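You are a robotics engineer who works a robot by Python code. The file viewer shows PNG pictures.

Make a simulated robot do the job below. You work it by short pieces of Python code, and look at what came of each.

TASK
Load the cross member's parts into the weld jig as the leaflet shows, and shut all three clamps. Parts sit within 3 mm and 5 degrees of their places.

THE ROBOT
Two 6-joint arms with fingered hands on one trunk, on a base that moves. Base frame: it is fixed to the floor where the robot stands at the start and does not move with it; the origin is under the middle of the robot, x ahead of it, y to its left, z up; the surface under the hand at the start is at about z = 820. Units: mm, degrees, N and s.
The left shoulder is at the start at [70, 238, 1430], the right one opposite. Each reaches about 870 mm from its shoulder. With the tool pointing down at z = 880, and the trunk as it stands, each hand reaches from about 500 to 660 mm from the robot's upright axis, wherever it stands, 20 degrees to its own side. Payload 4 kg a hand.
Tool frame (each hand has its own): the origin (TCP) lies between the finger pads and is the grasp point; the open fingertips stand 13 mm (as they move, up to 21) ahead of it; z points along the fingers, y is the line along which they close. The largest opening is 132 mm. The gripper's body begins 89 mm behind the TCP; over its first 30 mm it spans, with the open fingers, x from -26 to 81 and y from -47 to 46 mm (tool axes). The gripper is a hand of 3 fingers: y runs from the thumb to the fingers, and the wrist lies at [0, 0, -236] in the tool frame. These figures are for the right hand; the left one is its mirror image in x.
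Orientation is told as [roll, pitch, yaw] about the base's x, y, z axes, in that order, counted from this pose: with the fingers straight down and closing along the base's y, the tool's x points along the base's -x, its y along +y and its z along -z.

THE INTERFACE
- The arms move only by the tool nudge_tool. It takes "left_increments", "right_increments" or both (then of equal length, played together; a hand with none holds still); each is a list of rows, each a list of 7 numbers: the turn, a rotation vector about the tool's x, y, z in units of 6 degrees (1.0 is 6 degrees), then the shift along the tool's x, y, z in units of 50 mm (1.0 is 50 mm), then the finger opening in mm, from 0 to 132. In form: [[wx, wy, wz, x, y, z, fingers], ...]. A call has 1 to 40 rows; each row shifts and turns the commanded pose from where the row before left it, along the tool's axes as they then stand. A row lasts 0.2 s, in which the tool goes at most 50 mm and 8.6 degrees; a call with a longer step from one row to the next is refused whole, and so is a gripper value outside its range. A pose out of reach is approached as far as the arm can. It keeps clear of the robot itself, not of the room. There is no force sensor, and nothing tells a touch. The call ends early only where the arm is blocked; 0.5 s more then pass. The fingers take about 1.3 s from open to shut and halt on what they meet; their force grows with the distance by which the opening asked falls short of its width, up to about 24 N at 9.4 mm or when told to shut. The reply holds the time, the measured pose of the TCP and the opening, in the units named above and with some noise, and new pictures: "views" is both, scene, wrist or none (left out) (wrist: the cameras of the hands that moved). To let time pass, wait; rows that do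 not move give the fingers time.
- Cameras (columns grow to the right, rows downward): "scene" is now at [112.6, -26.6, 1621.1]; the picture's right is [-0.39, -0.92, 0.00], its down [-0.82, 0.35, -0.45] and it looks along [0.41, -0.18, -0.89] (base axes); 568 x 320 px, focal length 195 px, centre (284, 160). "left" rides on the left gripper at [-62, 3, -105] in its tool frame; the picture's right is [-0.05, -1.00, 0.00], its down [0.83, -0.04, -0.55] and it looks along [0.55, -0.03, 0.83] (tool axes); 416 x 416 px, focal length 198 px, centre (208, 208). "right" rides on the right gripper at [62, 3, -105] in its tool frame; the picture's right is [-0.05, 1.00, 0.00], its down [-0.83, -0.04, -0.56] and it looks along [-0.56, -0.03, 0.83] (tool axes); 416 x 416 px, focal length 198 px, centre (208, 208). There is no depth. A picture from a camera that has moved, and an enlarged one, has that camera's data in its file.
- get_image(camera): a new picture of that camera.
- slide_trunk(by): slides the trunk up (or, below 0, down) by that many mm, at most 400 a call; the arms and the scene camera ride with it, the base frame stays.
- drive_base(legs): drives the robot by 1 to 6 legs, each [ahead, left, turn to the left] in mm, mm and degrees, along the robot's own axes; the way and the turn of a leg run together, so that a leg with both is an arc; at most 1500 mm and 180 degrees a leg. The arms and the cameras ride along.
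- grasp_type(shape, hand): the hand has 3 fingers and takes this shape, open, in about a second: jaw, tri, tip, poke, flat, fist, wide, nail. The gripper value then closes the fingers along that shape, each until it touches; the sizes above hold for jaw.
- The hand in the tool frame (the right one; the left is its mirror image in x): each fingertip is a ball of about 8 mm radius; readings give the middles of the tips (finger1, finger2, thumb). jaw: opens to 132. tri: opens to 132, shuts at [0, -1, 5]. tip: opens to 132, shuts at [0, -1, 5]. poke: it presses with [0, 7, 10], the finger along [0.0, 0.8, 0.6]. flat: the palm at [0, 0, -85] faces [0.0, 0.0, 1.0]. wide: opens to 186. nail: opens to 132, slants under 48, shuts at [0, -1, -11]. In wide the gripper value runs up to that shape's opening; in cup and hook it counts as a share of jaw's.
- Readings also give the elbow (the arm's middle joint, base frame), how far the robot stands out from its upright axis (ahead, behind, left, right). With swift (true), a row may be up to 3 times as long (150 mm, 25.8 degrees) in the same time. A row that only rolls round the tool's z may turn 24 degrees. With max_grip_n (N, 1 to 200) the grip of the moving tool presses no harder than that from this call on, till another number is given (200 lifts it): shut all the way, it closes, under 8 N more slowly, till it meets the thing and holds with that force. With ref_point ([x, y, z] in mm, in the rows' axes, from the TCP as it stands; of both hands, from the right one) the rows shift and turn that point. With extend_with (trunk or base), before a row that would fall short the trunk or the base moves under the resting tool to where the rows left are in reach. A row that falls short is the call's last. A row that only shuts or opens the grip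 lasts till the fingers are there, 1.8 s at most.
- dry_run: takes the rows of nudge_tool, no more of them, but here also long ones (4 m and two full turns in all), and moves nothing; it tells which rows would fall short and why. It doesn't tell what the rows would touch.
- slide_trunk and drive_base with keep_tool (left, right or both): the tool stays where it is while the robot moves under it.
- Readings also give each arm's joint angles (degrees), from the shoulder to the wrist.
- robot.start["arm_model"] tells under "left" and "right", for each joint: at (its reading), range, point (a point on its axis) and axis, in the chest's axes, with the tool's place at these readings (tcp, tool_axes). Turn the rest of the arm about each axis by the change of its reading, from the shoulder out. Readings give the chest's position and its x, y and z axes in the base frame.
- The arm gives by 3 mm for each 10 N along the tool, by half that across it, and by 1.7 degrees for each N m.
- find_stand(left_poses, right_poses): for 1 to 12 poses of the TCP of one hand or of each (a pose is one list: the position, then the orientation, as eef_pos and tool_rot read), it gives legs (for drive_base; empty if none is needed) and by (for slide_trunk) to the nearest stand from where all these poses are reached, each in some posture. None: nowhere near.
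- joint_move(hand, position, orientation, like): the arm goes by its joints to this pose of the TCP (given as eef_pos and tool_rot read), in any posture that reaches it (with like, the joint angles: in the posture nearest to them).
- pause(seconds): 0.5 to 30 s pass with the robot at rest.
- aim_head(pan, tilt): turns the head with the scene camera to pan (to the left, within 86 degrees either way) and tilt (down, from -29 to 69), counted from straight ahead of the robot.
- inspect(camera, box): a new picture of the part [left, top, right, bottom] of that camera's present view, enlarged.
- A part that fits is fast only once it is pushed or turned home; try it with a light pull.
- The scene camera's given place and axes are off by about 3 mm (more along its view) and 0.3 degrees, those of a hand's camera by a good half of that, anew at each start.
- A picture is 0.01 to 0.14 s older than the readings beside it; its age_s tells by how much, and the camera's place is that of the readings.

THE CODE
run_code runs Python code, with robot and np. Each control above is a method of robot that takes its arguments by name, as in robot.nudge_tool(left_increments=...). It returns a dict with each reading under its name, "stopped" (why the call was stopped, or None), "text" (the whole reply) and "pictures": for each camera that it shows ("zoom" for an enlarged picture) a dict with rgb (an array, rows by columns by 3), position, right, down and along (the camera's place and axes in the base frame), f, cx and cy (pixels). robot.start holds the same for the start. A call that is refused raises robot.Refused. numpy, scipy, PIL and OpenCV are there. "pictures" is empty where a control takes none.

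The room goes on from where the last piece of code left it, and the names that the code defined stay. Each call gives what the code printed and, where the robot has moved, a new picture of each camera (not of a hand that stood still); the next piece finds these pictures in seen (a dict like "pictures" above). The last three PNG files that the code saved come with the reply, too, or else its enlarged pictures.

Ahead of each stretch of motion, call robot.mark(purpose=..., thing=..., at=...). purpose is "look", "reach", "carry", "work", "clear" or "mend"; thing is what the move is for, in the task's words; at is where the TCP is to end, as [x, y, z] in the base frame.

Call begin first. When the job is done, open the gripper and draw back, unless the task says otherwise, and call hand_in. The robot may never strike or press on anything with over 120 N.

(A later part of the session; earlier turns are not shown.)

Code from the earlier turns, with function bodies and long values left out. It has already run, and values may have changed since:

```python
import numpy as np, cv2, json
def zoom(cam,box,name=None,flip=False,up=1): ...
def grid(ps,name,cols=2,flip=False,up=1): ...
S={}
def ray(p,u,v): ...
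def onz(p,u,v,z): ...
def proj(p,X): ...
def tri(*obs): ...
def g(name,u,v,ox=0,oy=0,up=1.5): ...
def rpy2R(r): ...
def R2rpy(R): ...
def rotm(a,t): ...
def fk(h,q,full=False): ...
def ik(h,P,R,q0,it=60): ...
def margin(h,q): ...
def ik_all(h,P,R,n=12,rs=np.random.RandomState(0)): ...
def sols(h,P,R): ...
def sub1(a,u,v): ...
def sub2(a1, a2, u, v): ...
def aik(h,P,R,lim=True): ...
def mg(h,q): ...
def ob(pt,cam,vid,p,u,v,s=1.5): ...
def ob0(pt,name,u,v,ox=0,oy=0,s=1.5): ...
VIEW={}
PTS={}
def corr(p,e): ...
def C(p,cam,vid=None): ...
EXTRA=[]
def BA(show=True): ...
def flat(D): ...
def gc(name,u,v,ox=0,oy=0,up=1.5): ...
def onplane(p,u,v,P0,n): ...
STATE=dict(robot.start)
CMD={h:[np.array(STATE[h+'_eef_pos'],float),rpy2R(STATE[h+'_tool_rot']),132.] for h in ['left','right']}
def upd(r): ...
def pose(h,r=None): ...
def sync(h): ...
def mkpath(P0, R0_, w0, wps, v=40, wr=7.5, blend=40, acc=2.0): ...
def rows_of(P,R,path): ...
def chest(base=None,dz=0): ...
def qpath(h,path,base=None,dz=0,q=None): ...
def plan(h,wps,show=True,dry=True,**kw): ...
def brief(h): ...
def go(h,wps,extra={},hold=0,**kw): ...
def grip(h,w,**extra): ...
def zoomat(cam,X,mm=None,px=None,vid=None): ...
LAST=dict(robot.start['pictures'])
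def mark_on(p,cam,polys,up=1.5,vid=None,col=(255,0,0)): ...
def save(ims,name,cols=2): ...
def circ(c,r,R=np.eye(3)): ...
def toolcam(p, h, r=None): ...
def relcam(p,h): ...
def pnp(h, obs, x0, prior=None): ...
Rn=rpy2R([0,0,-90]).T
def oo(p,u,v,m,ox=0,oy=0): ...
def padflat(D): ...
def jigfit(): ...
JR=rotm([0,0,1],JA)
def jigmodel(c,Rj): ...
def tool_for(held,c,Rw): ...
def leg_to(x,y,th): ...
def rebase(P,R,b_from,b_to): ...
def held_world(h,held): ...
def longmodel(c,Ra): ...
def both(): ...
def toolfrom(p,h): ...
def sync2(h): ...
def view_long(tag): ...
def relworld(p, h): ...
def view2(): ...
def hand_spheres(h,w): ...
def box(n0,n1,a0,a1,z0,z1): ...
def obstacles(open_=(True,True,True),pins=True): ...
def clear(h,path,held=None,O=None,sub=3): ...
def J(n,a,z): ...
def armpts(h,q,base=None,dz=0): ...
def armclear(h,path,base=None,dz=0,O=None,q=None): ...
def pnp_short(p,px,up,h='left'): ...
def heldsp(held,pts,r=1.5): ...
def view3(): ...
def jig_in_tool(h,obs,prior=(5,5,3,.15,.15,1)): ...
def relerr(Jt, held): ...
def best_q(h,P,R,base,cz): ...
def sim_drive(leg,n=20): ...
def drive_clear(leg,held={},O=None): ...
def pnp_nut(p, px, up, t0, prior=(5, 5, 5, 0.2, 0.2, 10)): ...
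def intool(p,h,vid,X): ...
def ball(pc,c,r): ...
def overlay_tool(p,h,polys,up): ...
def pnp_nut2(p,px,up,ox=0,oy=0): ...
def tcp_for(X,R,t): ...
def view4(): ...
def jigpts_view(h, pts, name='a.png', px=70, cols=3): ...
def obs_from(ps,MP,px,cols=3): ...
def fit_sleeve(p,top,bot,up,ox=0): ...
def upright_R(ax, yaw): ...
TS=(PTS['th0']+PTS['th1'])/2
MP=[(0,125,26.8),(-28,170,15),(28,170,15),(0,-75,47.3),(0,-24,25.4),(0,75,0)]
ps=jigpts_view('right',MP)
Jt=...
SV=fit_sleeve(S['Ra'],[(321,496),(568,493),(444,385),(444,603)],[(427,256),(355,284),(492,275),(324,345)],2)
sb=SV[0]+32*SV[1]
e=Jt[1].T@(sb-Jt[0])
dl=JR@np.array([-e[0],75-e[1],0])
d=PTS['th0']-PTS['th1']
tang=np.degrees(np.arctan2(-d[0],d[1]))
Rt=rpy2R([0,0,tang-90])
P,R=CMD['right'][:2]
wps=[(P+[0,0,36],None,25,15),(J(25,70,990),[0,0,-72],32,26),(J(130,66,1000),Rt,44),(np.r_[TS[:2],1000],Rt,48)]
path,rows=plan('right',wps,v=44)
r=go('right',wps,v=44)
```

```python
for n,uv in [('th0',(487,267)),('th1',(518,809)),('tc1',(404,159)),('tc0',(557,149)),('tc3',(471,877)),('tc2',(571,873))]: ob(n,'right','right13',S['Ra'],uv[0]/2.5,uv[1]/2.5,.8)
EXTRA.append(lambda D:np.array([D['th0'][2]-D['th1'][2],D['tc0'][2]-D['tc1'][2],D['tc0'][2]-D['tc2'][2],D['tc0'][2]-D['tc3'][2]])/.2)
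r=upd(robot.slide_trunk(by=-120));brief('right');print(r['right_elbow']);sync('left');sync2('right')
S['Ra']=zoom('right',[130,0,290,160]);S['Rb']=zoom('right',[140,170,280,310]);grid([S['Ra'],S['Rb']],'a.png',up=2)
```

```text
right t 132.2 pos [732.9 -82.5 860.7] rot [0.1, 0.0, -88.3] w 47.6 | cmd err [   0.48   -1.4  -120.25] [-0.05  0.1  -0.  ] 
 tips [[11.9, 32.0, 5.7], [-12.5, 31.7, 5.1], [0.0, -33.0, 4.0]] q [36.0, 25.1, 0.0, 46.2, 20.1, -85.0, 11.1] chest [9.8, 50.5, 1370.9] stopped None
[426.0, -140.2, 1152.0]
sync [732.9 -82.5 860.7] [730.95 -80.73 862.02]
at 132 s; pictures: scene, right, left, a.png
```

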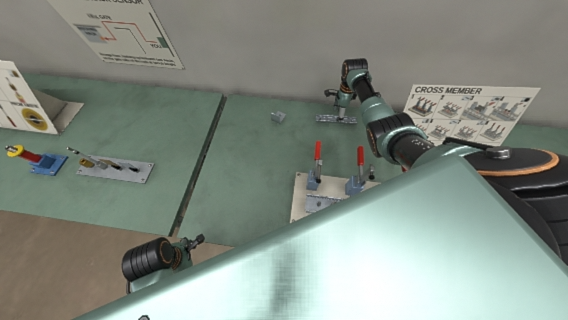

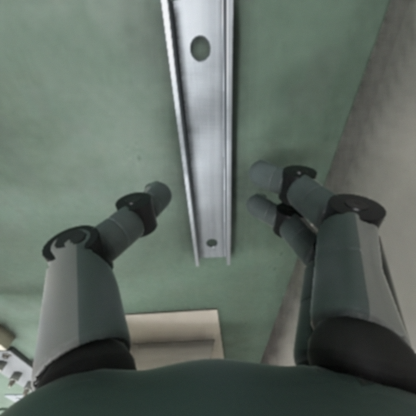

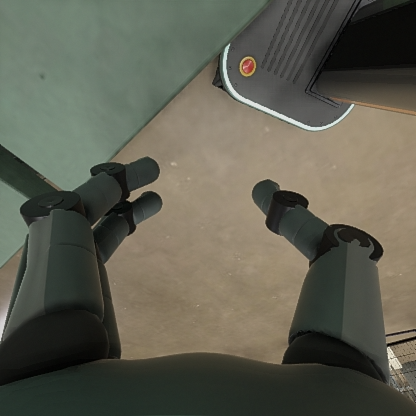

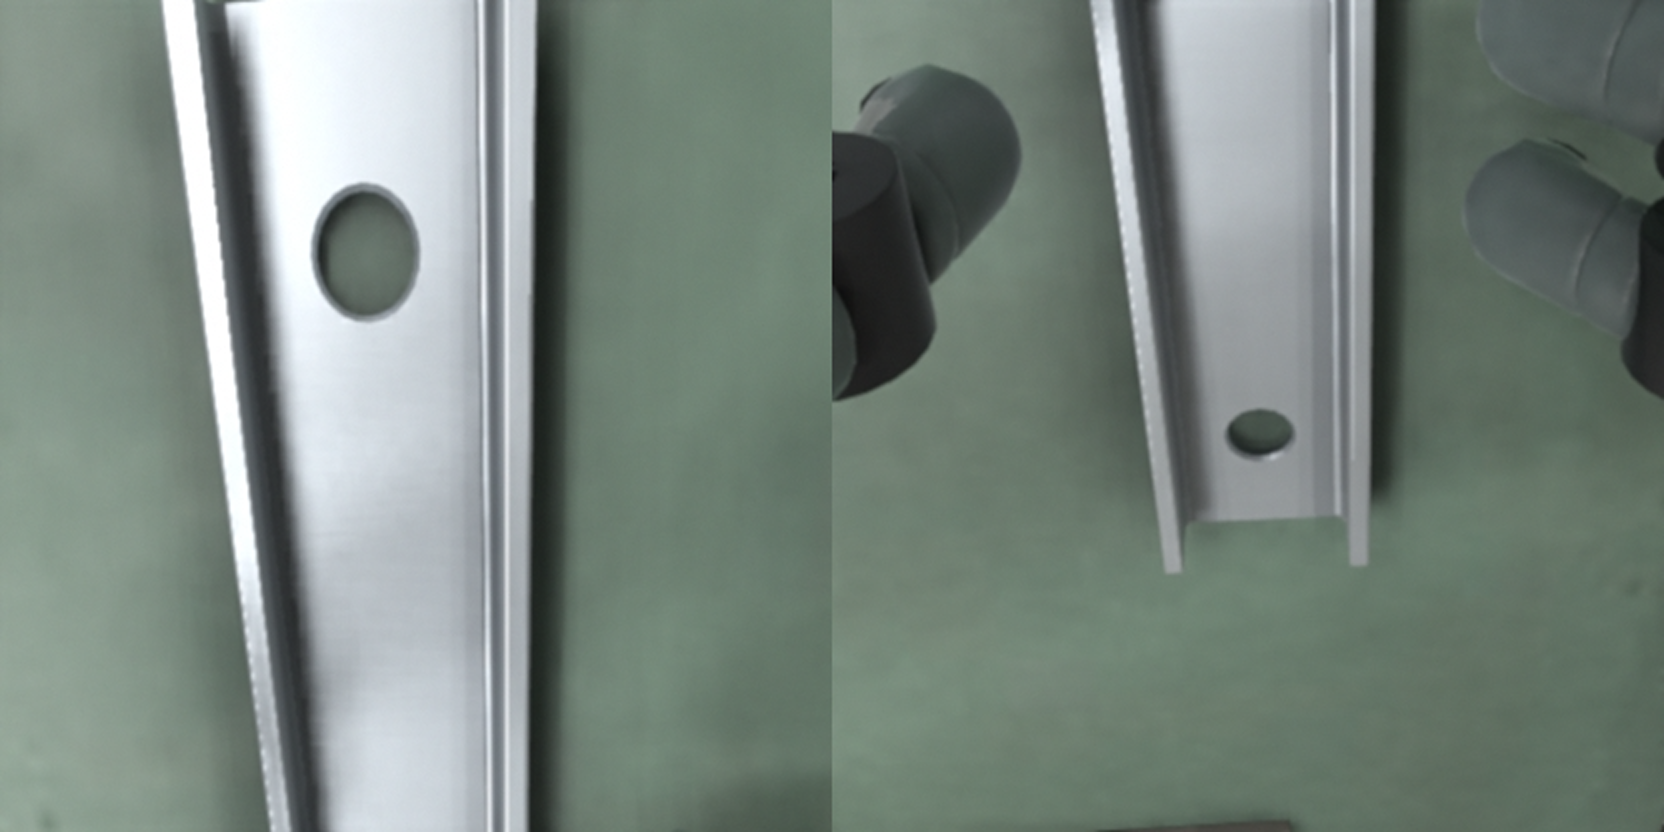

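```python
for n,k,uv in [('th0','Ra',(365.5,252)),('th1','Rb',(1260-832,435.5)),('tc3','Rb',(1165-832,573)),('tc2','Rb',(1367-832,565))]: ob(n,'right','right14',S[k],uv[0]/2,uv[1]/2,.7)
BA(['th','tc']);print(VIEW['right14'])
TM=[(0,75,0),(0,-75,0),(-17.3,-95,10),(17.3,-95,10)]
def pnp_strap(a,b,px,z0,prior=(10,10,10,.3,.3,5)): return pnp('right',[(a if i==0 else b,(uv[0]-(832 if i else 0))/2,uv[1]/2,m) for i,(uv,m) in enumerate(zip(px,TM))],(np.array([0,0,z0]),Rn),list(prior))
HT=pnp_strap(S['Ra'],S['Rb'],[(365.5,252),(1260,435.5),(1165,573),(1367,565)],38)
tb=intool(S['Ra'],'right','right14',(PTS['th0']+PTS['th1'])/2);print(tb)
P,R=CMD['right'][:2]
path,rows=plan('right',[(P+[0,0,-28],R,46,9)],acc=1)
```

```text
scene [ 0.92 -4.37  3.5  -0.08 -0.59 -0.2 ] +- [1.65 1.99 1.15 0.13 0.09 0.06]
left [ 1.14  1.33  0.71 -0.03 -0.   -0.1 ] +- [0.82 0.85 0.87 0.1  0.1  0.1 ]
right [-1.16  0.5   1.63  0.03  0.14 -0.05] +- [0.77 0.81 1.04 0.11 0.11 0.1 ]
rms 0.3721678292529268 bad [('sc2', 'scene0', [-2.5, -1.8])]
tc0 [744.9   12.5  833.59] [0.78 0.72 0.96]
tc1 [710.95  11.35 833.59] [0.75 0.7  0.97]
tc2 [ 751.31 -177.21  833.58] [0.85 0.76 0.97]
tc3 [ 717.46 -178.22  833.62] [0.82 0.76 0.97]
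th0 [728.61  -7.8  822.78] [0.75 0.67 0.93]
th1 [ 733.8  -157.76  822.76] [0.82 0.75 0.94]
[ 0.3   0.22  0.78 -0.   -0.01  0.02]
pnp [-1.4  -1.43 38.22  0.   -0.04 -0.29] sd [0.17 0.15 0.46 0.29 0.3  0.1 ] res [ 0.01  0.02 -0.18  1.35 -1.05 -0.78  1.21 -0.63]
[-1.37 -1.4  38.81]
[732. -82. 858.] [  0.   0. -88.] 48 ([38.0, 24.0, 0.0, 42.0, 19.0, -83.0, 10.0], 32)
[732. -82. 851.] [  0.   0. -88.] 47 ([38.0, 24.0, 0.0, 40.0, 19.0, -81.0, 10.0], 34)
[732. -82. 844.] [  0.   0. -88.] 47 ([39.0, 24.0, 0.0, 37.0, 19.0, -80.0, 9.0], 35)
[732. -82. 836.] [  0.   0. -88.] 46 ([40.0, 23.0, 0.0, 34.0, 18.0, -78.0, 9.0], 32)
[732. -82. 833.] [  0.   0. -88.] 46 ([41.0, 23.0, 0.0, 33.0, 18.0, -77.0, 8.0], 31)
every row is in reach
right fingertips at the last pose, as now bent (base frame): [[764.0, -68.0, 828.0], [765.0, -92.0, 828.0], [700.0, -83.0, 829.0]]
at 132 s; pictures: scene
```

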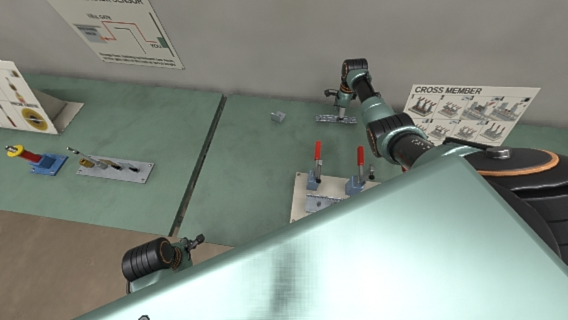

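```python
TM=[(0,75,0),(0,-75,0),(-17,-95,10.8),(17,-95,10.8)]
R2=R@rotm([0,0,1],-0.3)
r=go('right',[(P+R@[-1.4,-0.9,27.0],R2,46,9)],acc=1)
S['Ra']=zoom('right',[130,0,290,160]);S['Rb']=zoom('right',[140,170,280,310]);grid([S['Ra'],S['Rb']],'a.png',up=2)
```

```text
right t 133.5 pos [732.  -82.7 835.2] rot [-0.1, 0.0, -87.9] w 46.0 | cmd err [0.89 0.32 0.84] [-0.05  0.2   0.1 ] 
 tips [[12.4, 30.8, 4.8], [-12.7, 30.7, 5.2], [0.1, -32.2, 3.8]] q [38.1, 24.0, 0.0, 38.0, 19.1, -79.2, 8.7] chest [10.0, 50.7, 1370.9] stopped None
at 133 s; pictures: scene, right, a.png
```

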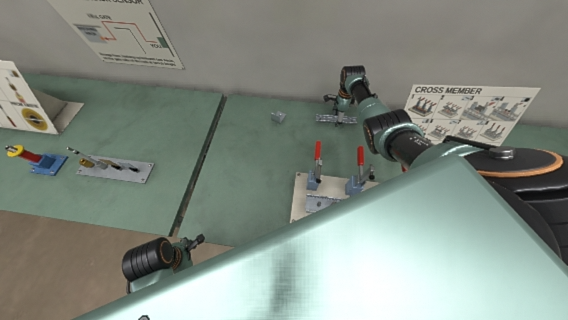

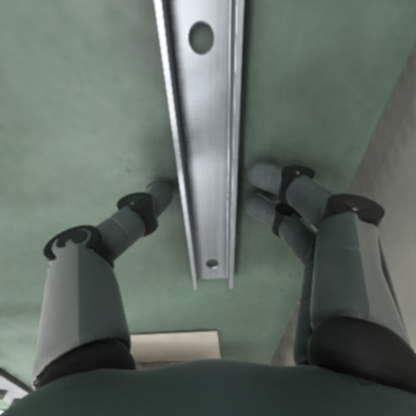

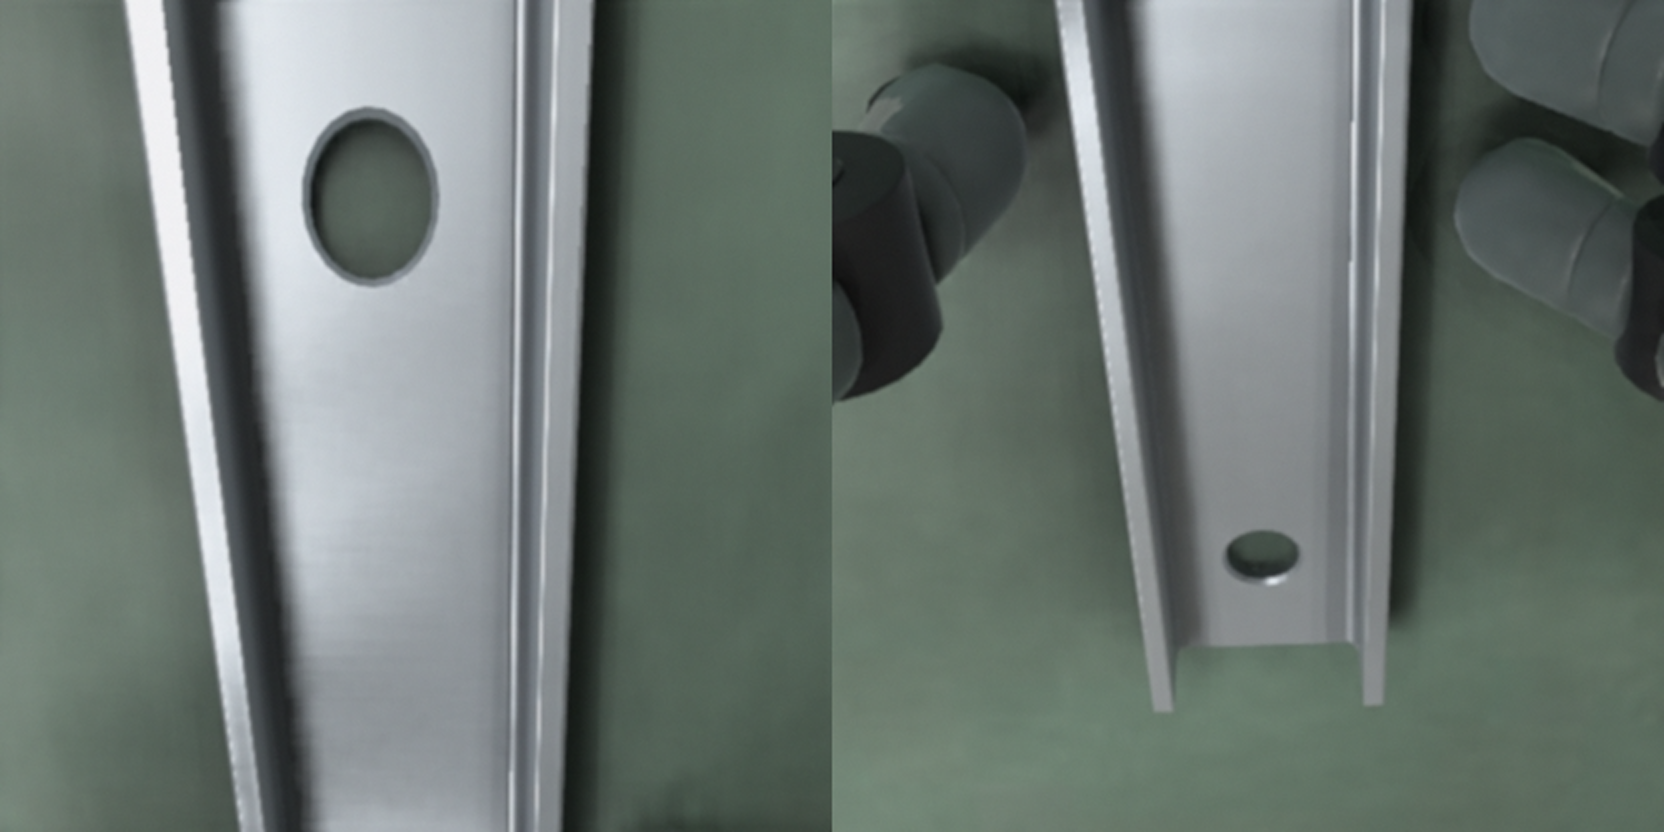

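```python
HT=pnp_strap(S['Ra'],S['Rb'],[(371,197),(1262.5,556.5),(1153,711),(1383,704)],11.5)
if HT[0][2]>12.3:
    dz=HT[0][2]-11.6
    r=upd(robot.nudge_tool(right_increments=[[0,0,0,0,0,dz/50,46],[0,0,0,0,0,0,0]],max_grip_n=20));CMD['right'][2]=0;brief('right')
else: r=grip('right',0,max_grip_n=20)
robot.mark(purpose='carry',thing='top strap',at=J(0,0,939).tolist())
r=upd(robot.slide_trunk(by=120));brief('right');sync('left');sync2('right');print(STATE['trunk travel left (down, up)'])
S['Ra']=zoom('right',[130,0,290,160]);S['Rb']=zoom('right',[140,170,280,310]);grid([S['Ra'],S['Rb']],'a.png',up=2)
```

```text
pnp [-0.08 -0.76 12.1   0.01 -0.05  0.26] sd [0.15 0.12 0.42 0.28 0.29 0.09] res [ 0.   -0.04 -0.21  0.69  0.11 -0.45  0.1  -0.18]
right t 135.3 pos [732.  -81.6 833.4] rot [-0.1, -0.1, -87.9] w 30.8 | cmd err [ 0.89  1.42 -0.96] [-0.15  0.2   0.1 ] 
 tips [[12.3, 21.8, 4.7], [-11.9, 22.5, 5.6], [-0.6, -23.3, 2.9]] q [38.0, 24.0, 0.0, 38.1, 19.1, -79.1, 8.7] chest [10.2, 50.6, 1370.9] stopped None
right t 137.3 pos [731.8 -81.9 954.7] rot [-0.1, 0.0, -87.9] w 30.8 | cmd err [  0.69   1.12 120.34] [-0.05  0.2   0.1 ] 
 tips [[12.3, 21.8, 4.7], [-11.9, 22.5, 5.6], [-0.6, -23.3, 2.9]] q [38.2, 24.1, 0.0, 38.2, 19.1, -79.4, 8.7] chest [9.9, 51.2, 1489.3] stopped None
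sync [731.8 -81.9 954.7] [731.59 -81.85 955.17]
[-935.0, 5.0]
at 137 s; pictures: scene, right, left, a.png
```

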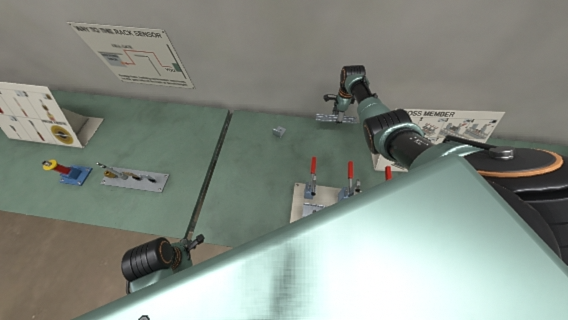

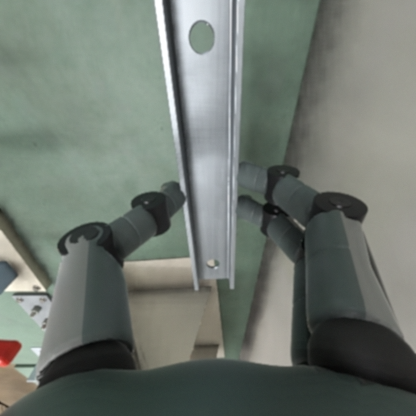

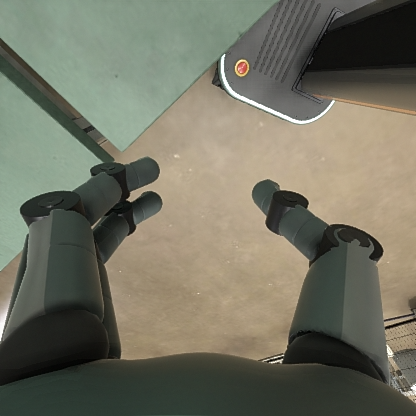

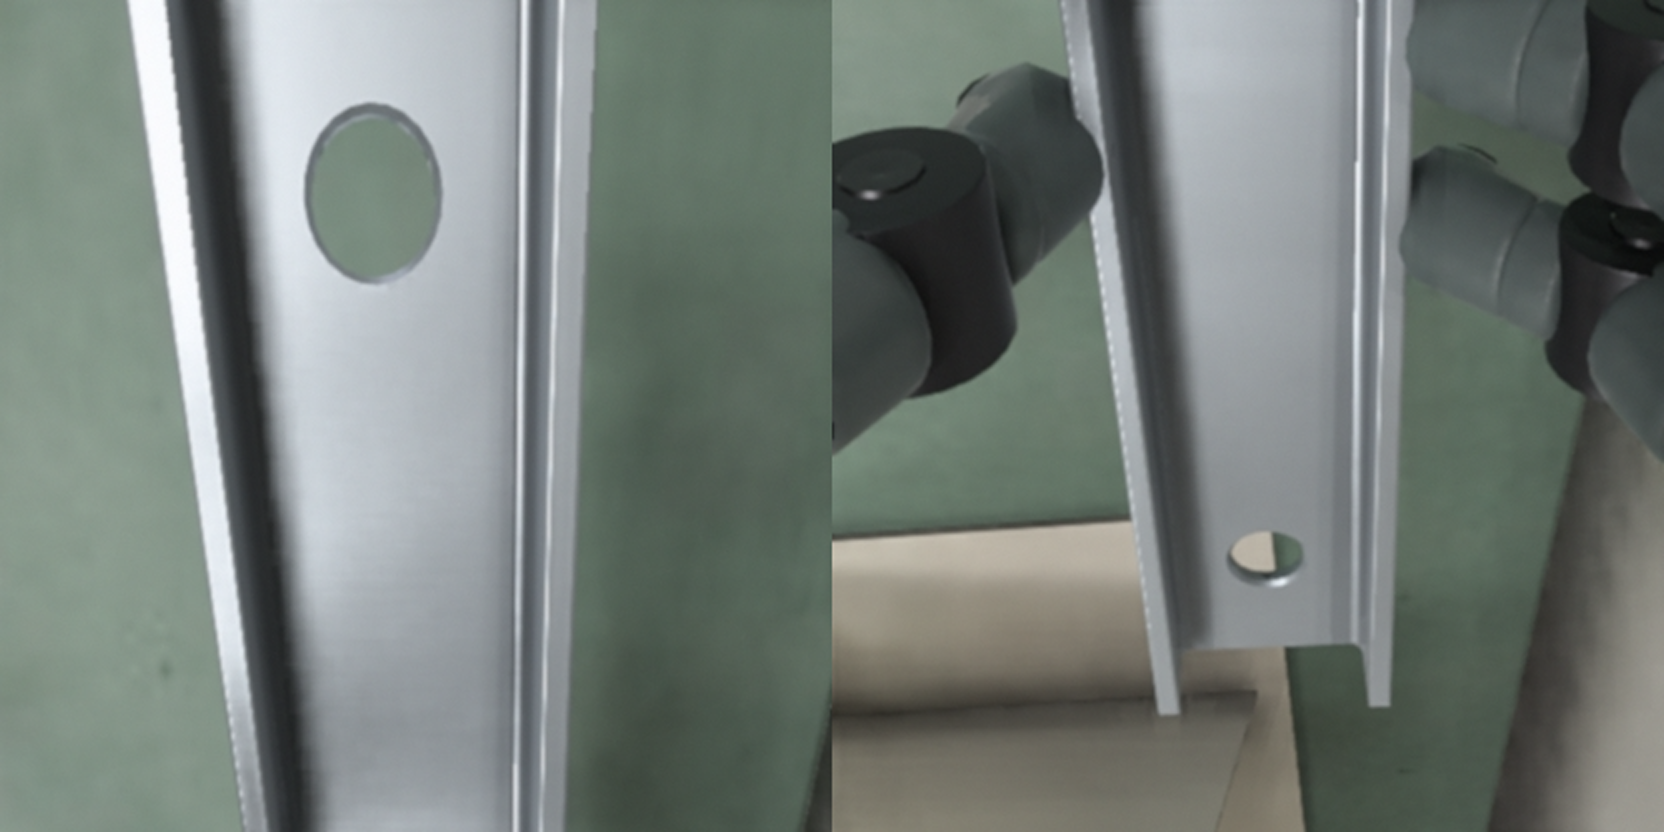

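```python
HT=pnp_strap(S['Ra'],S['Rb'],[(373.5,193),(1266,558.5),(1157,714),(1391,706)],11.5,prior=(10,10,10,3,3,5))
def lean(yaw,t):  # tool leaning so that the wrist is nearer the robot (-x of the jig) by t degrees
    return rotm(JR[:,1],-t)@rpy2R([0,0,yaw])
print(lean(-91,12)[:,2])
B2=PTS['b2h']-43.5*np.array([np.sin(np.radians(3.3)),np.cos(np.radians(3.3)),0]);B2[2]=869.7
KR={'top1':(J(110,10,1088),lean(-91,14)),'top2':(J(45,5,1088),lean(-91,14)),'top3':(J(0,0,1065),lean(-91,10)),'down':(J(-10,0,1000),lean(-91,4)),'place':(J(0,0,940),lean(-91,0)),
    'bpl':(J(0,-168,975),lean(-1,12)),'bpl2':(J(-10,-240,965),lean(-1,12))}
res=[]
for bx in (-140,-120,-100,-80,-60):
    for th in (-5,0,5,10,15,20):
        for by in (-60,-40,-20,0,20,40,60,80):
            b=(bx,by,th);m=[]
            for k,(P_,R_) in KR.items():
                mm,q=best_q('right',P_,R_,b,1490)
                if q is not None and q[1]<-8: mm=-9
                m.append(mm)
                if mm<3: break
            if min(m)<3: continue
            cz=[cz for cz in range(1490,1330,-10) if best_q('right',B2,lean(-3.3,12),b,cz)[0]>=6]
            if cz: res.append((cz[0],round(min(m)),b,np.round(m).tolist()))
for x in sorted(res,reverse=True)[:25]: print(x)
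```

```text
pnp [ 0.58 -0.33 13.28  0.36 -1.49  0.08] sd [0.44 0.13 1.49 0.75 1.24 0.1 ] res [-0.02 -0.04  0.34 -0.05  0.34  0.12 -0.65  0.01]
[ 0.21 -0.   -0.98]
(1470, 5, (-140, -40, 20), [7.0, 5.0, 6.0, 11.0, 18.0, 25.0, 19.0])
(1440, 6, (-100, 0, 15), [6.0, 6.0, 7.0, 12.0, 19.0, 24.0, 13.0])
(1440, 5, (-140, -20, 20), [7.0, 5.0, 5.0, 11.0, 18.0, 26.0, 12.0])
(1430, 5, (-120, 0, 15), [7.0, 5.0, 6.0, 12.0, 18.0, 26.0, 20.0])
(1420, 5, (-140, 0, 15), [8.0, 5.0, 5.0, 11.0, 18.0, 29.0, 27.0])
(1410, 6, (-120, 20, 10), [8.0, 6.0, 6.0, 12.0, 18.0, 30.0, 32.0])
(1400, 6, (-80, 40, 10), [6.0, 6.0, 7.0, 13.0, 19.0, 25.0, 15.0])
(1400, 5, (-120, 20, 15), [7.0, 5.0, 6.0, 12.0, 19.0, 28.0, 15.0])
(1390, 6, (-140, 20, 10), [9.0, 6.0, 6.0, 11.0, 18.0, 33.0, 38.0])
(1390, 5, (-100, 40, 10), [7.0, 5.0, 6.0, 12.0, 18.0, 28.0, 23.0])
(1390, 5, (-140, 20, 15), [8.0, 5.0, 5.0, 12.0, 18.0, 30.0, 23.0])
(1370, 6, (-80, 60, 5), [7.0, 6.0, 7.0, 12.0, 19.0, 29.0, 30.0])
(1370, 6, (-120, 40, 10), [7.0, 6.0, 6.0, 12.0, 18.0, 31.0, 30.0])
(1360, 6, (-80, 60, 10), [6.0, 6.0, 7.0, 13.0, 19.0, 27.0, 6.0])
(1350, 6, (-100, 60, 10), [7.0, 6.0, 6.0, 12.0, 19.0, 30.0, 19.0])
(1350, 6, (-100, 60, 5), [8.0, 6.0, 6.0, 12.0, 18.0, 32.0, 36.0])
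(1350, 6, (-140, 40, 15), [8.0, 6.0, 7.0, 12.0, 19.0, 32.0, 18.0])
(1350, 5, (-140, 40, 10), [8.0, 6.0, 5.0, 11.0, 18.0, 34.0, 36.0])
(1340, 6, (-60, 80, 5), [6.0, 6.0, 7.0, 13.0, 19.0, 28.0, 20.0])
at 137 s; pictures: none, as the robot has not moved
```

```python
HT=pnp_strap(S['Ra'],S['Rb'],[(373.5,193),(1266,558.5),(1157,714),(1391,706)],11.5,prior=(10,10,1,1,1,5))
hs=heldsp(HT,[(x,y,z) for x in(-15.5,15.5) for y in np.linspace(-94,94,21) for z in (-1.5,9.5)])
PR=(-130,-30,18)
Pm,Rm_=J(185,-35,1090),lean(-96,14)
P1,R1=rebase(Pm,Rm_,PR,STATE['robot x, y, heading']);print(P1,R2rpy(R1))
wps=[(P1,R1,0)]
path,rows=plan('right',wps,v=35,acc=2.5);clear('right',path,hs)
leg=leg_to(*PR);bs=sim_drive(leg);b=STATE['robot x, y, heading']
sv=list(CMD['right']);CMD['right']=[P1,R1,0]
clear('right',[(*rebase(P1,R1,b,x),0) for x in bs],hs,sub=1)
Pb,Rb=tool_for(HT,J(0,0,949.5),JR);print(Pb,R2rpy(Rb))
wps2=[(J(100,-10,1090),lean(-92,17),0),(J(12,0,1086),lean(-91,17),0,30),(J(-8,0,1040),lean(-91,10),0,30),(J(-8,0,990),lean(-91,3),0,28),(Pb+[-1,0,4],Rb,0,18),(Pb,Rb,0,8)]
CMD['right']=[Pm,Rm_,0];path2=mkpath(Pm,Rm_,0,wps2,v=38);clear('right',path2,hs)
for p_,q in zip(path2,qpath('right',path2,base=PR,q=[10,10,0,90,10,-90,0])): print(np.round(p_[0]),np.round(q),round(margin('right',q)))
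CMD['right']=sv
print(leg,[np.round(rebase(*pose('left'),b,x)[0]) for x in bs[4::5]])
```

```text
pnp [ 0.2  -0.3  11.86  0.25 -0.32  0.09] sd [0.22 0.13 0.72 0.61 0.58 0.09] res [-0.04 -0.13  0.42  0.62  0.57 -0.23 -0.93 -0.12]
[ 635.91   36.44 1090.  ] [ 13.95   1.18 -83.86]
[729. -78. 959.] [  0.   0. -88.] 0 ([38.0, 24.0, 0.0, 39.0, 19.0, -80.0, 9.0], 35)
[720. -68. 971.] [  2.   0. -87.] 0 ([33.0, 23.0, 0.0, 49.0, 19.0, -84.0, 12.0], 31)
[707. -51. 990.] [  4.   0. -87.] 0 ([28.0, 23.0, 0.0, 62.0, 20.0, -88.0, 16.0], 27)
[ 691.  -32. 1012.] [  6.   1. -86.] 0 ([24.0, 22.0, 0.0, 73.0, 19.0, -92.0, 20.0], 23)
[ 676.  -13. 1033.] [  8.   1. -86.] 0 ([21.0, 21.0, 0.0, 81.0, 17.0, -96.0, 22.0], 19)
[ 661.    5. 1055.] [ 10.   1. -85.] 0 ([19.0, 19.0, 0.0, 89.0, 15.0, -99.0, 24.0], 16)
[ 647.   23. 1074.] [ 12.   1. -84.] 0 ([18.0, 16.0, 0.0, 95.0, 12.0, -102.0, 25.0], 13)
[ 639.   33. 1086.] [ 14.   1. -84.] 0 ([18.0, 14.0, 0.0, 99.0, 10.0, -103.0, 25.0], 12)
[ 636.   36. 1090.] [ 14.   1. -84.] 0 ([17.0, 14.0, 0.0, 100.0, 9.0, -104.0, 25.0], 11)
every row is in reach
right fingertips at the last pose, as now bent (base frame): [[657.0, 49.0, 1090.0], [659.0, 25.0, 1090.0], [614.0, 33.0, 1081.0]]
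clear [('wall', (46.4, 0)), ('held-wall', (85.0, 0)), ('held-leaf2', (116.0, 0)), ('held-leaf1', (123.8, 0)), ('held-leaf3', (124.6, 0)), ('handle0', (129.2, 5))]
clear [('spin1', (60.9, 19)), ('arm1', (61.5, 19)), ('held-spin2', (67.6, 19)), ('held-arm2', (74.3, 19)), ('held-spin1', (75.3, 19)), ('held-arm1', (82.6, 19))]
[ 296.81 -134.54  961.36] [  0.25   0.32 -91.03]
clear [('pad1', (4.0, 10)), ('spin1', (6.4, 10)), ('held-pin-75', (9.9, 12)), ('held-pin75', (9.9, 12)), ('held-arm1', (15.6, 3)), ('arm1', (16.3, 3))]
[ 472. -170. 1090.] [  16.   13.    0.  102.    9. -104.   25.] 11
[ 446. -162. 1090.] [  12.   11.    0.  108.    6. -105.   24.] 10
[ 412. -152. 1090.] [   6.    7.    0.  115.    1. -106.   22.] 9
[ 380. -144. 1089.] [   1.    2.    0.  121.   -3. -107.   19.] 8
[ 350. -140. 1088.] [  -4.   -2.    0.  126.   -8. -106.   16.] 9
[ 323. -137. 1084.] [  -8.   -7.    0.  130.  -12. -105.   12.] 10
[ 303. -135. 1070.] [ -11.   -9.    0.  130.  -13. -104.   11.] 11
[ 293. -134. 1044.] [ -12.   -8.    0.  127.  -11. -104.   13.] 11
[ 289. -134. 1017.] [ -11.   -5.    0.  121.   -8. -104.   15.] 11
[ 290. -134.  992.] [ -10.   -3.    0.  116.   -4. -103.   17.] 12
[ 293. -134.  974.] [  -8.   -2.    0.  111.   -2. -102.   18.] 13
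[ 296. -135.  964.] [  -7.   -1.    0.  108.   -1. -101.   19.] 14
[ 297. -135.  961.] [  -7.   -1.    0.  108.   -1. -100.   19.] 15
[-159.21313215374062, -15.967595900093198, -12.0] [array([ 71., 344., 982.]), array([ 53., 317., 982.]), array([ 34., 292., 982.]), array([ 14., 268., 982.])]
at 137 s; pictures: scene
```

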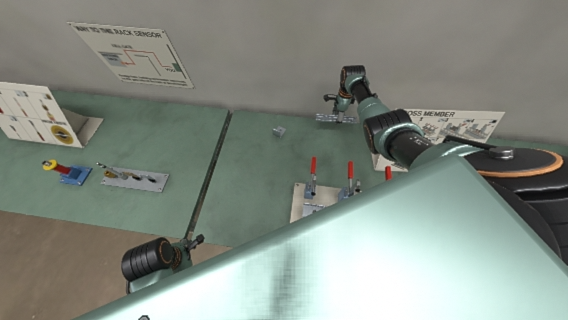

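```python
r=go('right',wps,v=35,acc=2.5)
r=upd(robot.drive_base(legs=[leg_to(*PR)]));print(r['stopped'],r['clock'],r['robot x, y, heading'])
r=upd(robot.pause(seconds=0.5));brief('right');print(r['robot x, y, heading']);sync('left');sync2('right')
wps2=[(J(100,-15,1090),lean(-92,16),0),(J(10,-12,1086),lean(-91,15),0,30),(J(-12,-6,1040),lean(-91,9),0,30),(J(-14,0,978),lean(-91,2),0,28),(Pb+[-2,0,2],Rb,0,14),(Pb,Rb,0,8)]
path,rows=plan('right',wps2,v=38);clear('right',path,hs)
S['Ra']=zoom('right',[130,0,290,160]);S['Rb']=zoom('right',[140,170,280,310]);grid([S['Ra'],S['Rb']],'a.png',up=2)
```

```text
right t 139.7 pos [ 635.4   34.8 1088.3] rot [14.0, 1.2, -83.8] w 29.8 | cmd err [-0.51 -1.64 -1.7 ] [ 0.03 -0.05  0.05] 
 tips [[12.3, 21.8, 4.7], [-11.9, 22.5, 5.6], [0.2, -23.3, 3.8]] q [16.7, 14.0, 0.0, 101.0, 9.6, -104.2, 24.9] chest [10.1, 51.0, 1488.9] stopped None
None 141.6 [-135.8, -27.2, 17.5]
right t 142.1 pos [ 479.8 -175.5 1088.6] rot [14.0, 1.1, -95.9] w 29.7 | cmd err [-156.11 -211.94   -1.4 ] [ -0.08  -0.05 -12.05] 
 tips [[12.3, 21.8, 4.7], [-11.9, 22.5, 5.6], [0.2, -23.3, 3.8]] q [16.6, 14.1, 0.0, 101.2, 9.7, -104.3, 25.0] chest [-129.5, -28.4, 1489.9] stopped None
[-135.8, -27.2, 17.5]
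sync [ 479.8 -175.5 1088.6] [ 478.21 -175.93 1089.61]
[ 470. -173. 1089.] [ 14.   1. -95.] 0 ([17.0, 13.0, 0.0, 101.0, 9.0, -104.0, 24.0], 11)
[ 443. -165. 1089.] [ 15.   1. -94.] 0 ([12.0, 11.0, 0.0, 107.0, 7.0, -105.0, 23.0], 10)
[ 408. -156. 1090.] [ 16.   0. -93.] 0 ([7.0, 8.0, 0.0, 114.0, 3.0, -107.0, 21.0], 8)
[ 375. -150. 1089.] [ 16.   0. -92.] 0 ([2.0, 4.0, 0.0, 120.0, -1.0, -108.0, 19.0], 7)
[ 345. -149. 1088.] [ 15.   0. -91.] 0 ([-3.0, 1.0, 0.0, 125.0, -4.0, -108.0, 18.0], 7)
[ 318. -147. 1083.] [ 15.   0. -91.] 0 ([-7.0, -2.0, 0.0, 129.0, -7.0, -108.0, 15.0], 7)
[ 298. -144. 1067.] [ 13.  -0. -91.] 0 ([-10.0, -4.0, 0.0, 129.0, -8.0, -107.0, 14.0], 8)
[ 288. -140. 1041.] [  9.  -0. -91.] 0 ([-11.0, -5.0, 0.0, 125.0, -8.0, -105.0, 15.0], 10)
[ 284. -137. 1013.] [  6.  -0. -91.] 0 ([-11.0, -4.0, 0.0, 120.0, -6.0, -104.0, 16.0], 11)
[ 284. -135.  988.] [  3.   0. -91.] 0 ([-9.0, -3.0, 0.0, 115.0, -4.0, -102.0, 17.0], 13)
[ 289. -134.  971.] [  1.   0. -91.] 0 ([-8.0, -2.0, 0.0, 110.0, -2.0, -101.0, 18.0], 14)
[ 295. -134.  963.] [  0.   0. -91.] 0 ([-6.0, -1.0, 0.0, 107.0, -1.0, -101.0, 18.0], 14)
[ 297. -135.  961.] [  0.   0. -91.] 0 ([-6.0, -1.0, 0.0, 106.0, -0.0, -100.0, 18.0], 15)
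every row is in reach
right fingertips at the last pose, as now bent (base frame): [[318.0, -124.0, 956.0], [318.0, -148.0, 956.0], [273.0, -135.0, 957.0]]
clear [('pad1', (7.8, 12)), ('spin1', (9.8, 12)), ('held-pin-75', (9.8, 12)), ('held-pin75', (9.8, 12)), ('held-arm1', (15.7, 3)), ('arm1', (18.4, 3))]
at 142 s; pictures: scene, right, left, a.png
```

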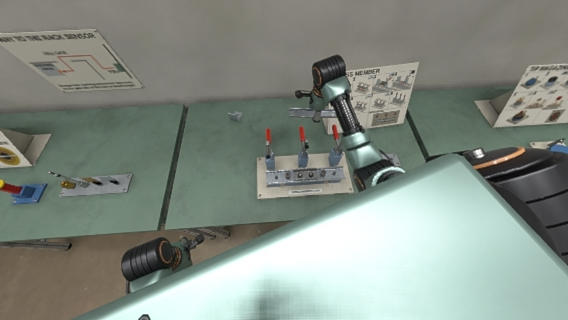

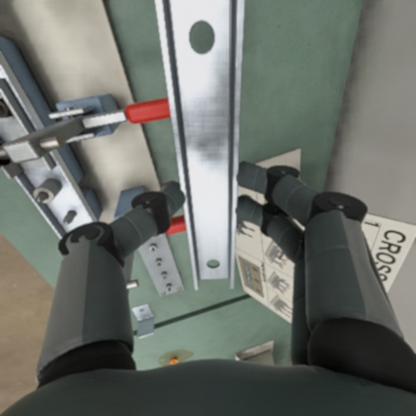

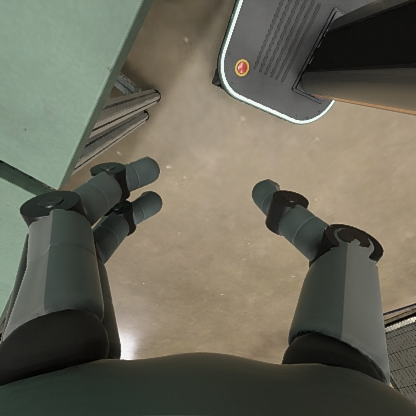

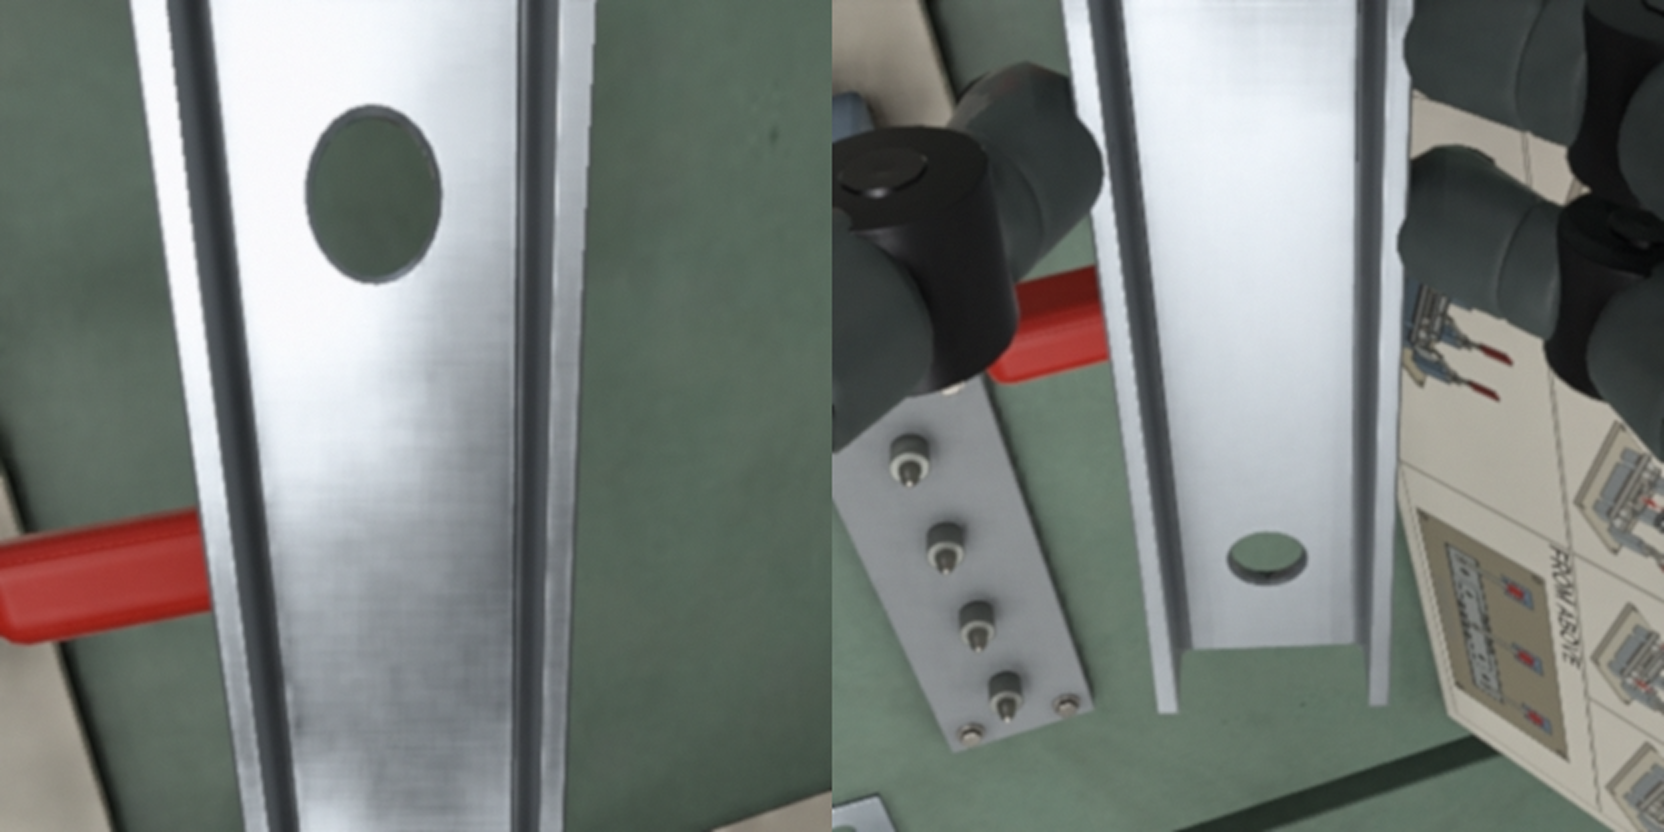

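```python
S['sa']=zoom('scene',[258,148,353,201],'a.png',up=2.5)
S['lf']=zoom('scene',[345,60,425,125],'b.png',up=2.5)
```

```text
at 142 s; pictures: a.png, b.png
```

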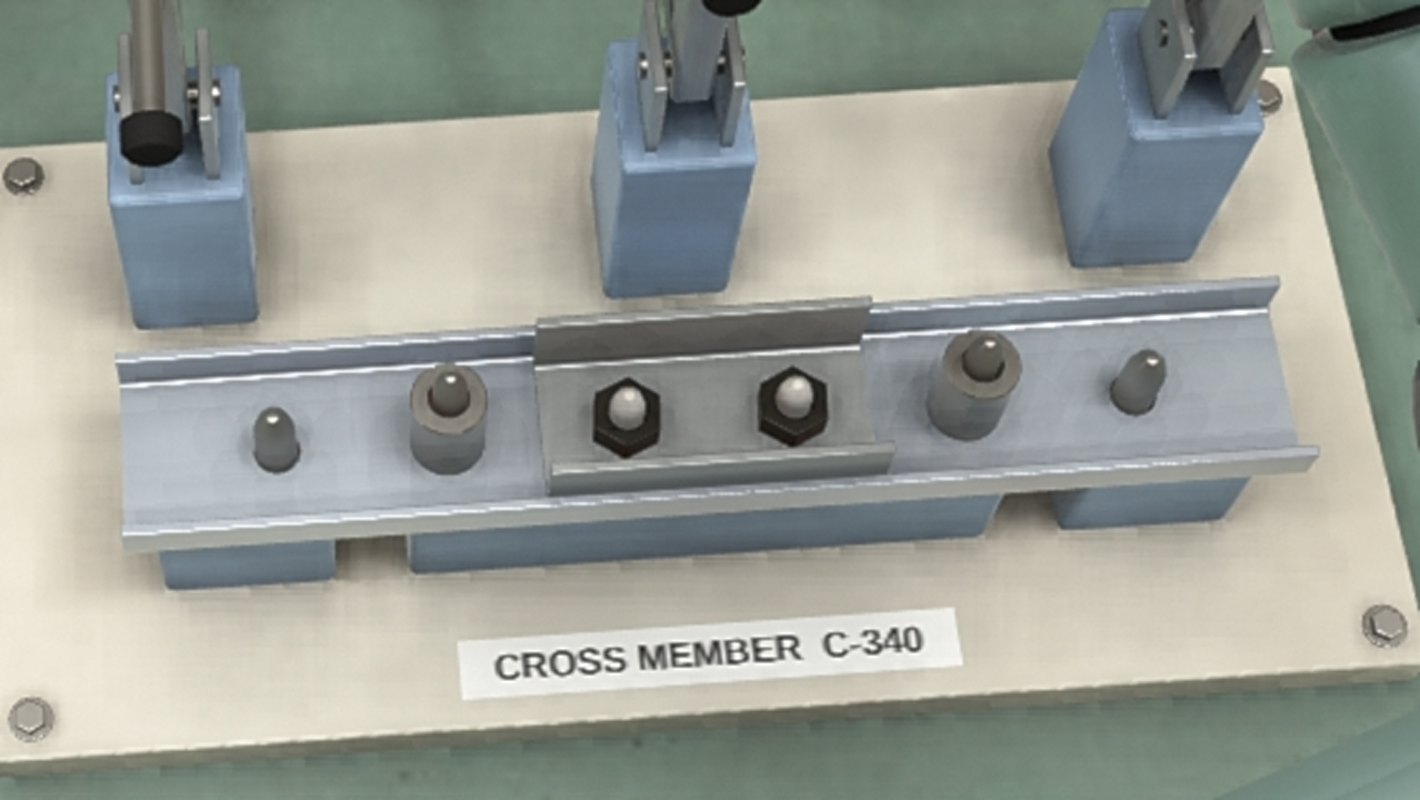

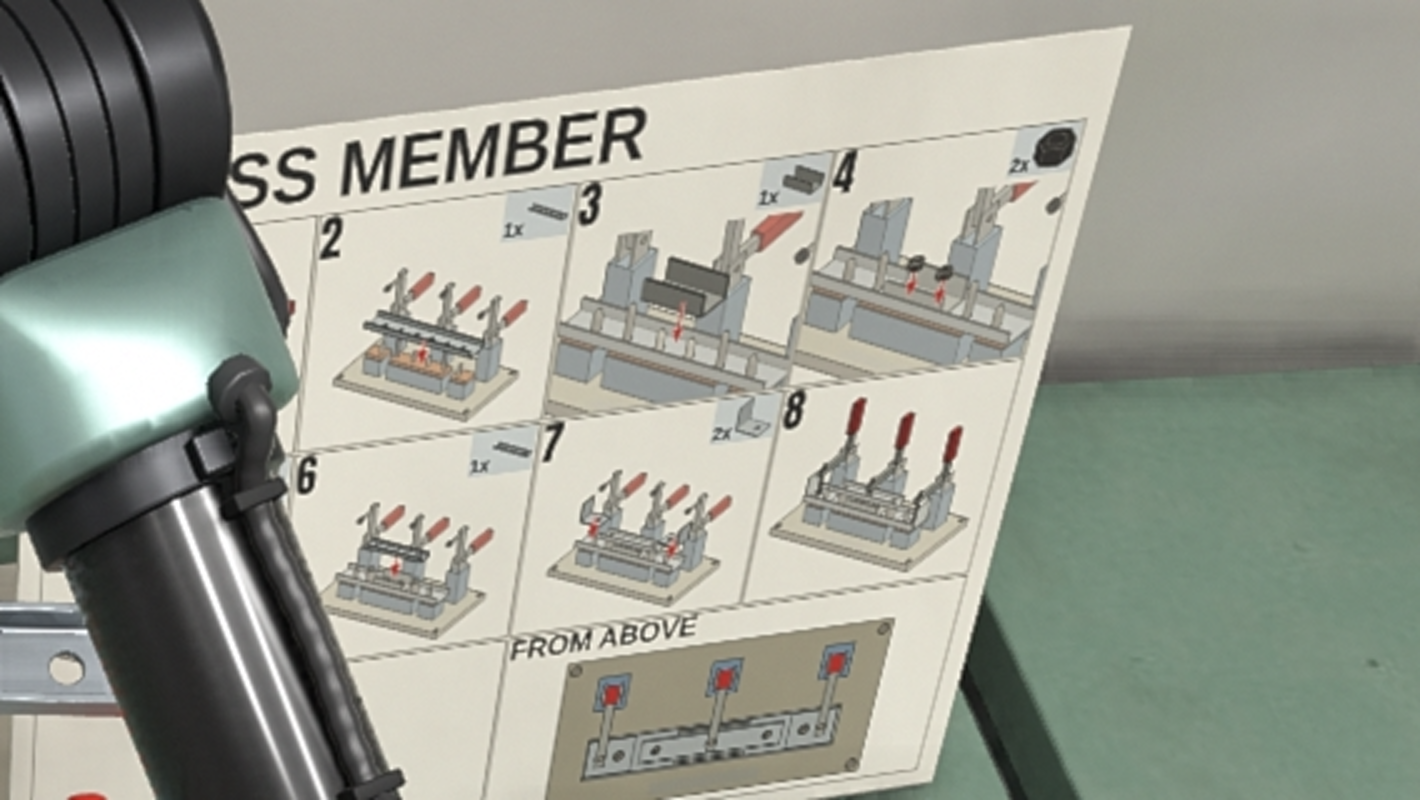

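```python
r=go('right',wps2,v=38,hold=1);sync2('right')
def view5():
    S['Ra']=zoom('right',[130,0,290,160]);S['Rb']=zoom('right',[140,170,280,310]);grid([S['Ra'],S['Rb']],'a.png',up=2)
    S['sa']=zoom('scene',[258,148,353,201],'b.png',up=2.5)
view5()
```

```text
right t 145.8 pos [ 297.3 -134.8  960.8] rot [0.1, 0.3, -91.1] w 29.6 | cmd err [ 0.49 -0.26 -0.56] [-0.02  0.15 -0.07] 
 tips [[12.3, 21.8, 4.7], [-11.9, 22.5, 5.6], [0.2, -23.3, 3.8]] q [-7.5, -1.2, 0.0, 108.4, -0.9, -100.6, 18.5] chest [-131.7, -28.7, 1490.2] stopped None
sync [ 297.3 -134.8  960.8] [ 294.98 -134.84  960.7 ]
at 146 s; pictures: scene, right, a.png, b.png
```

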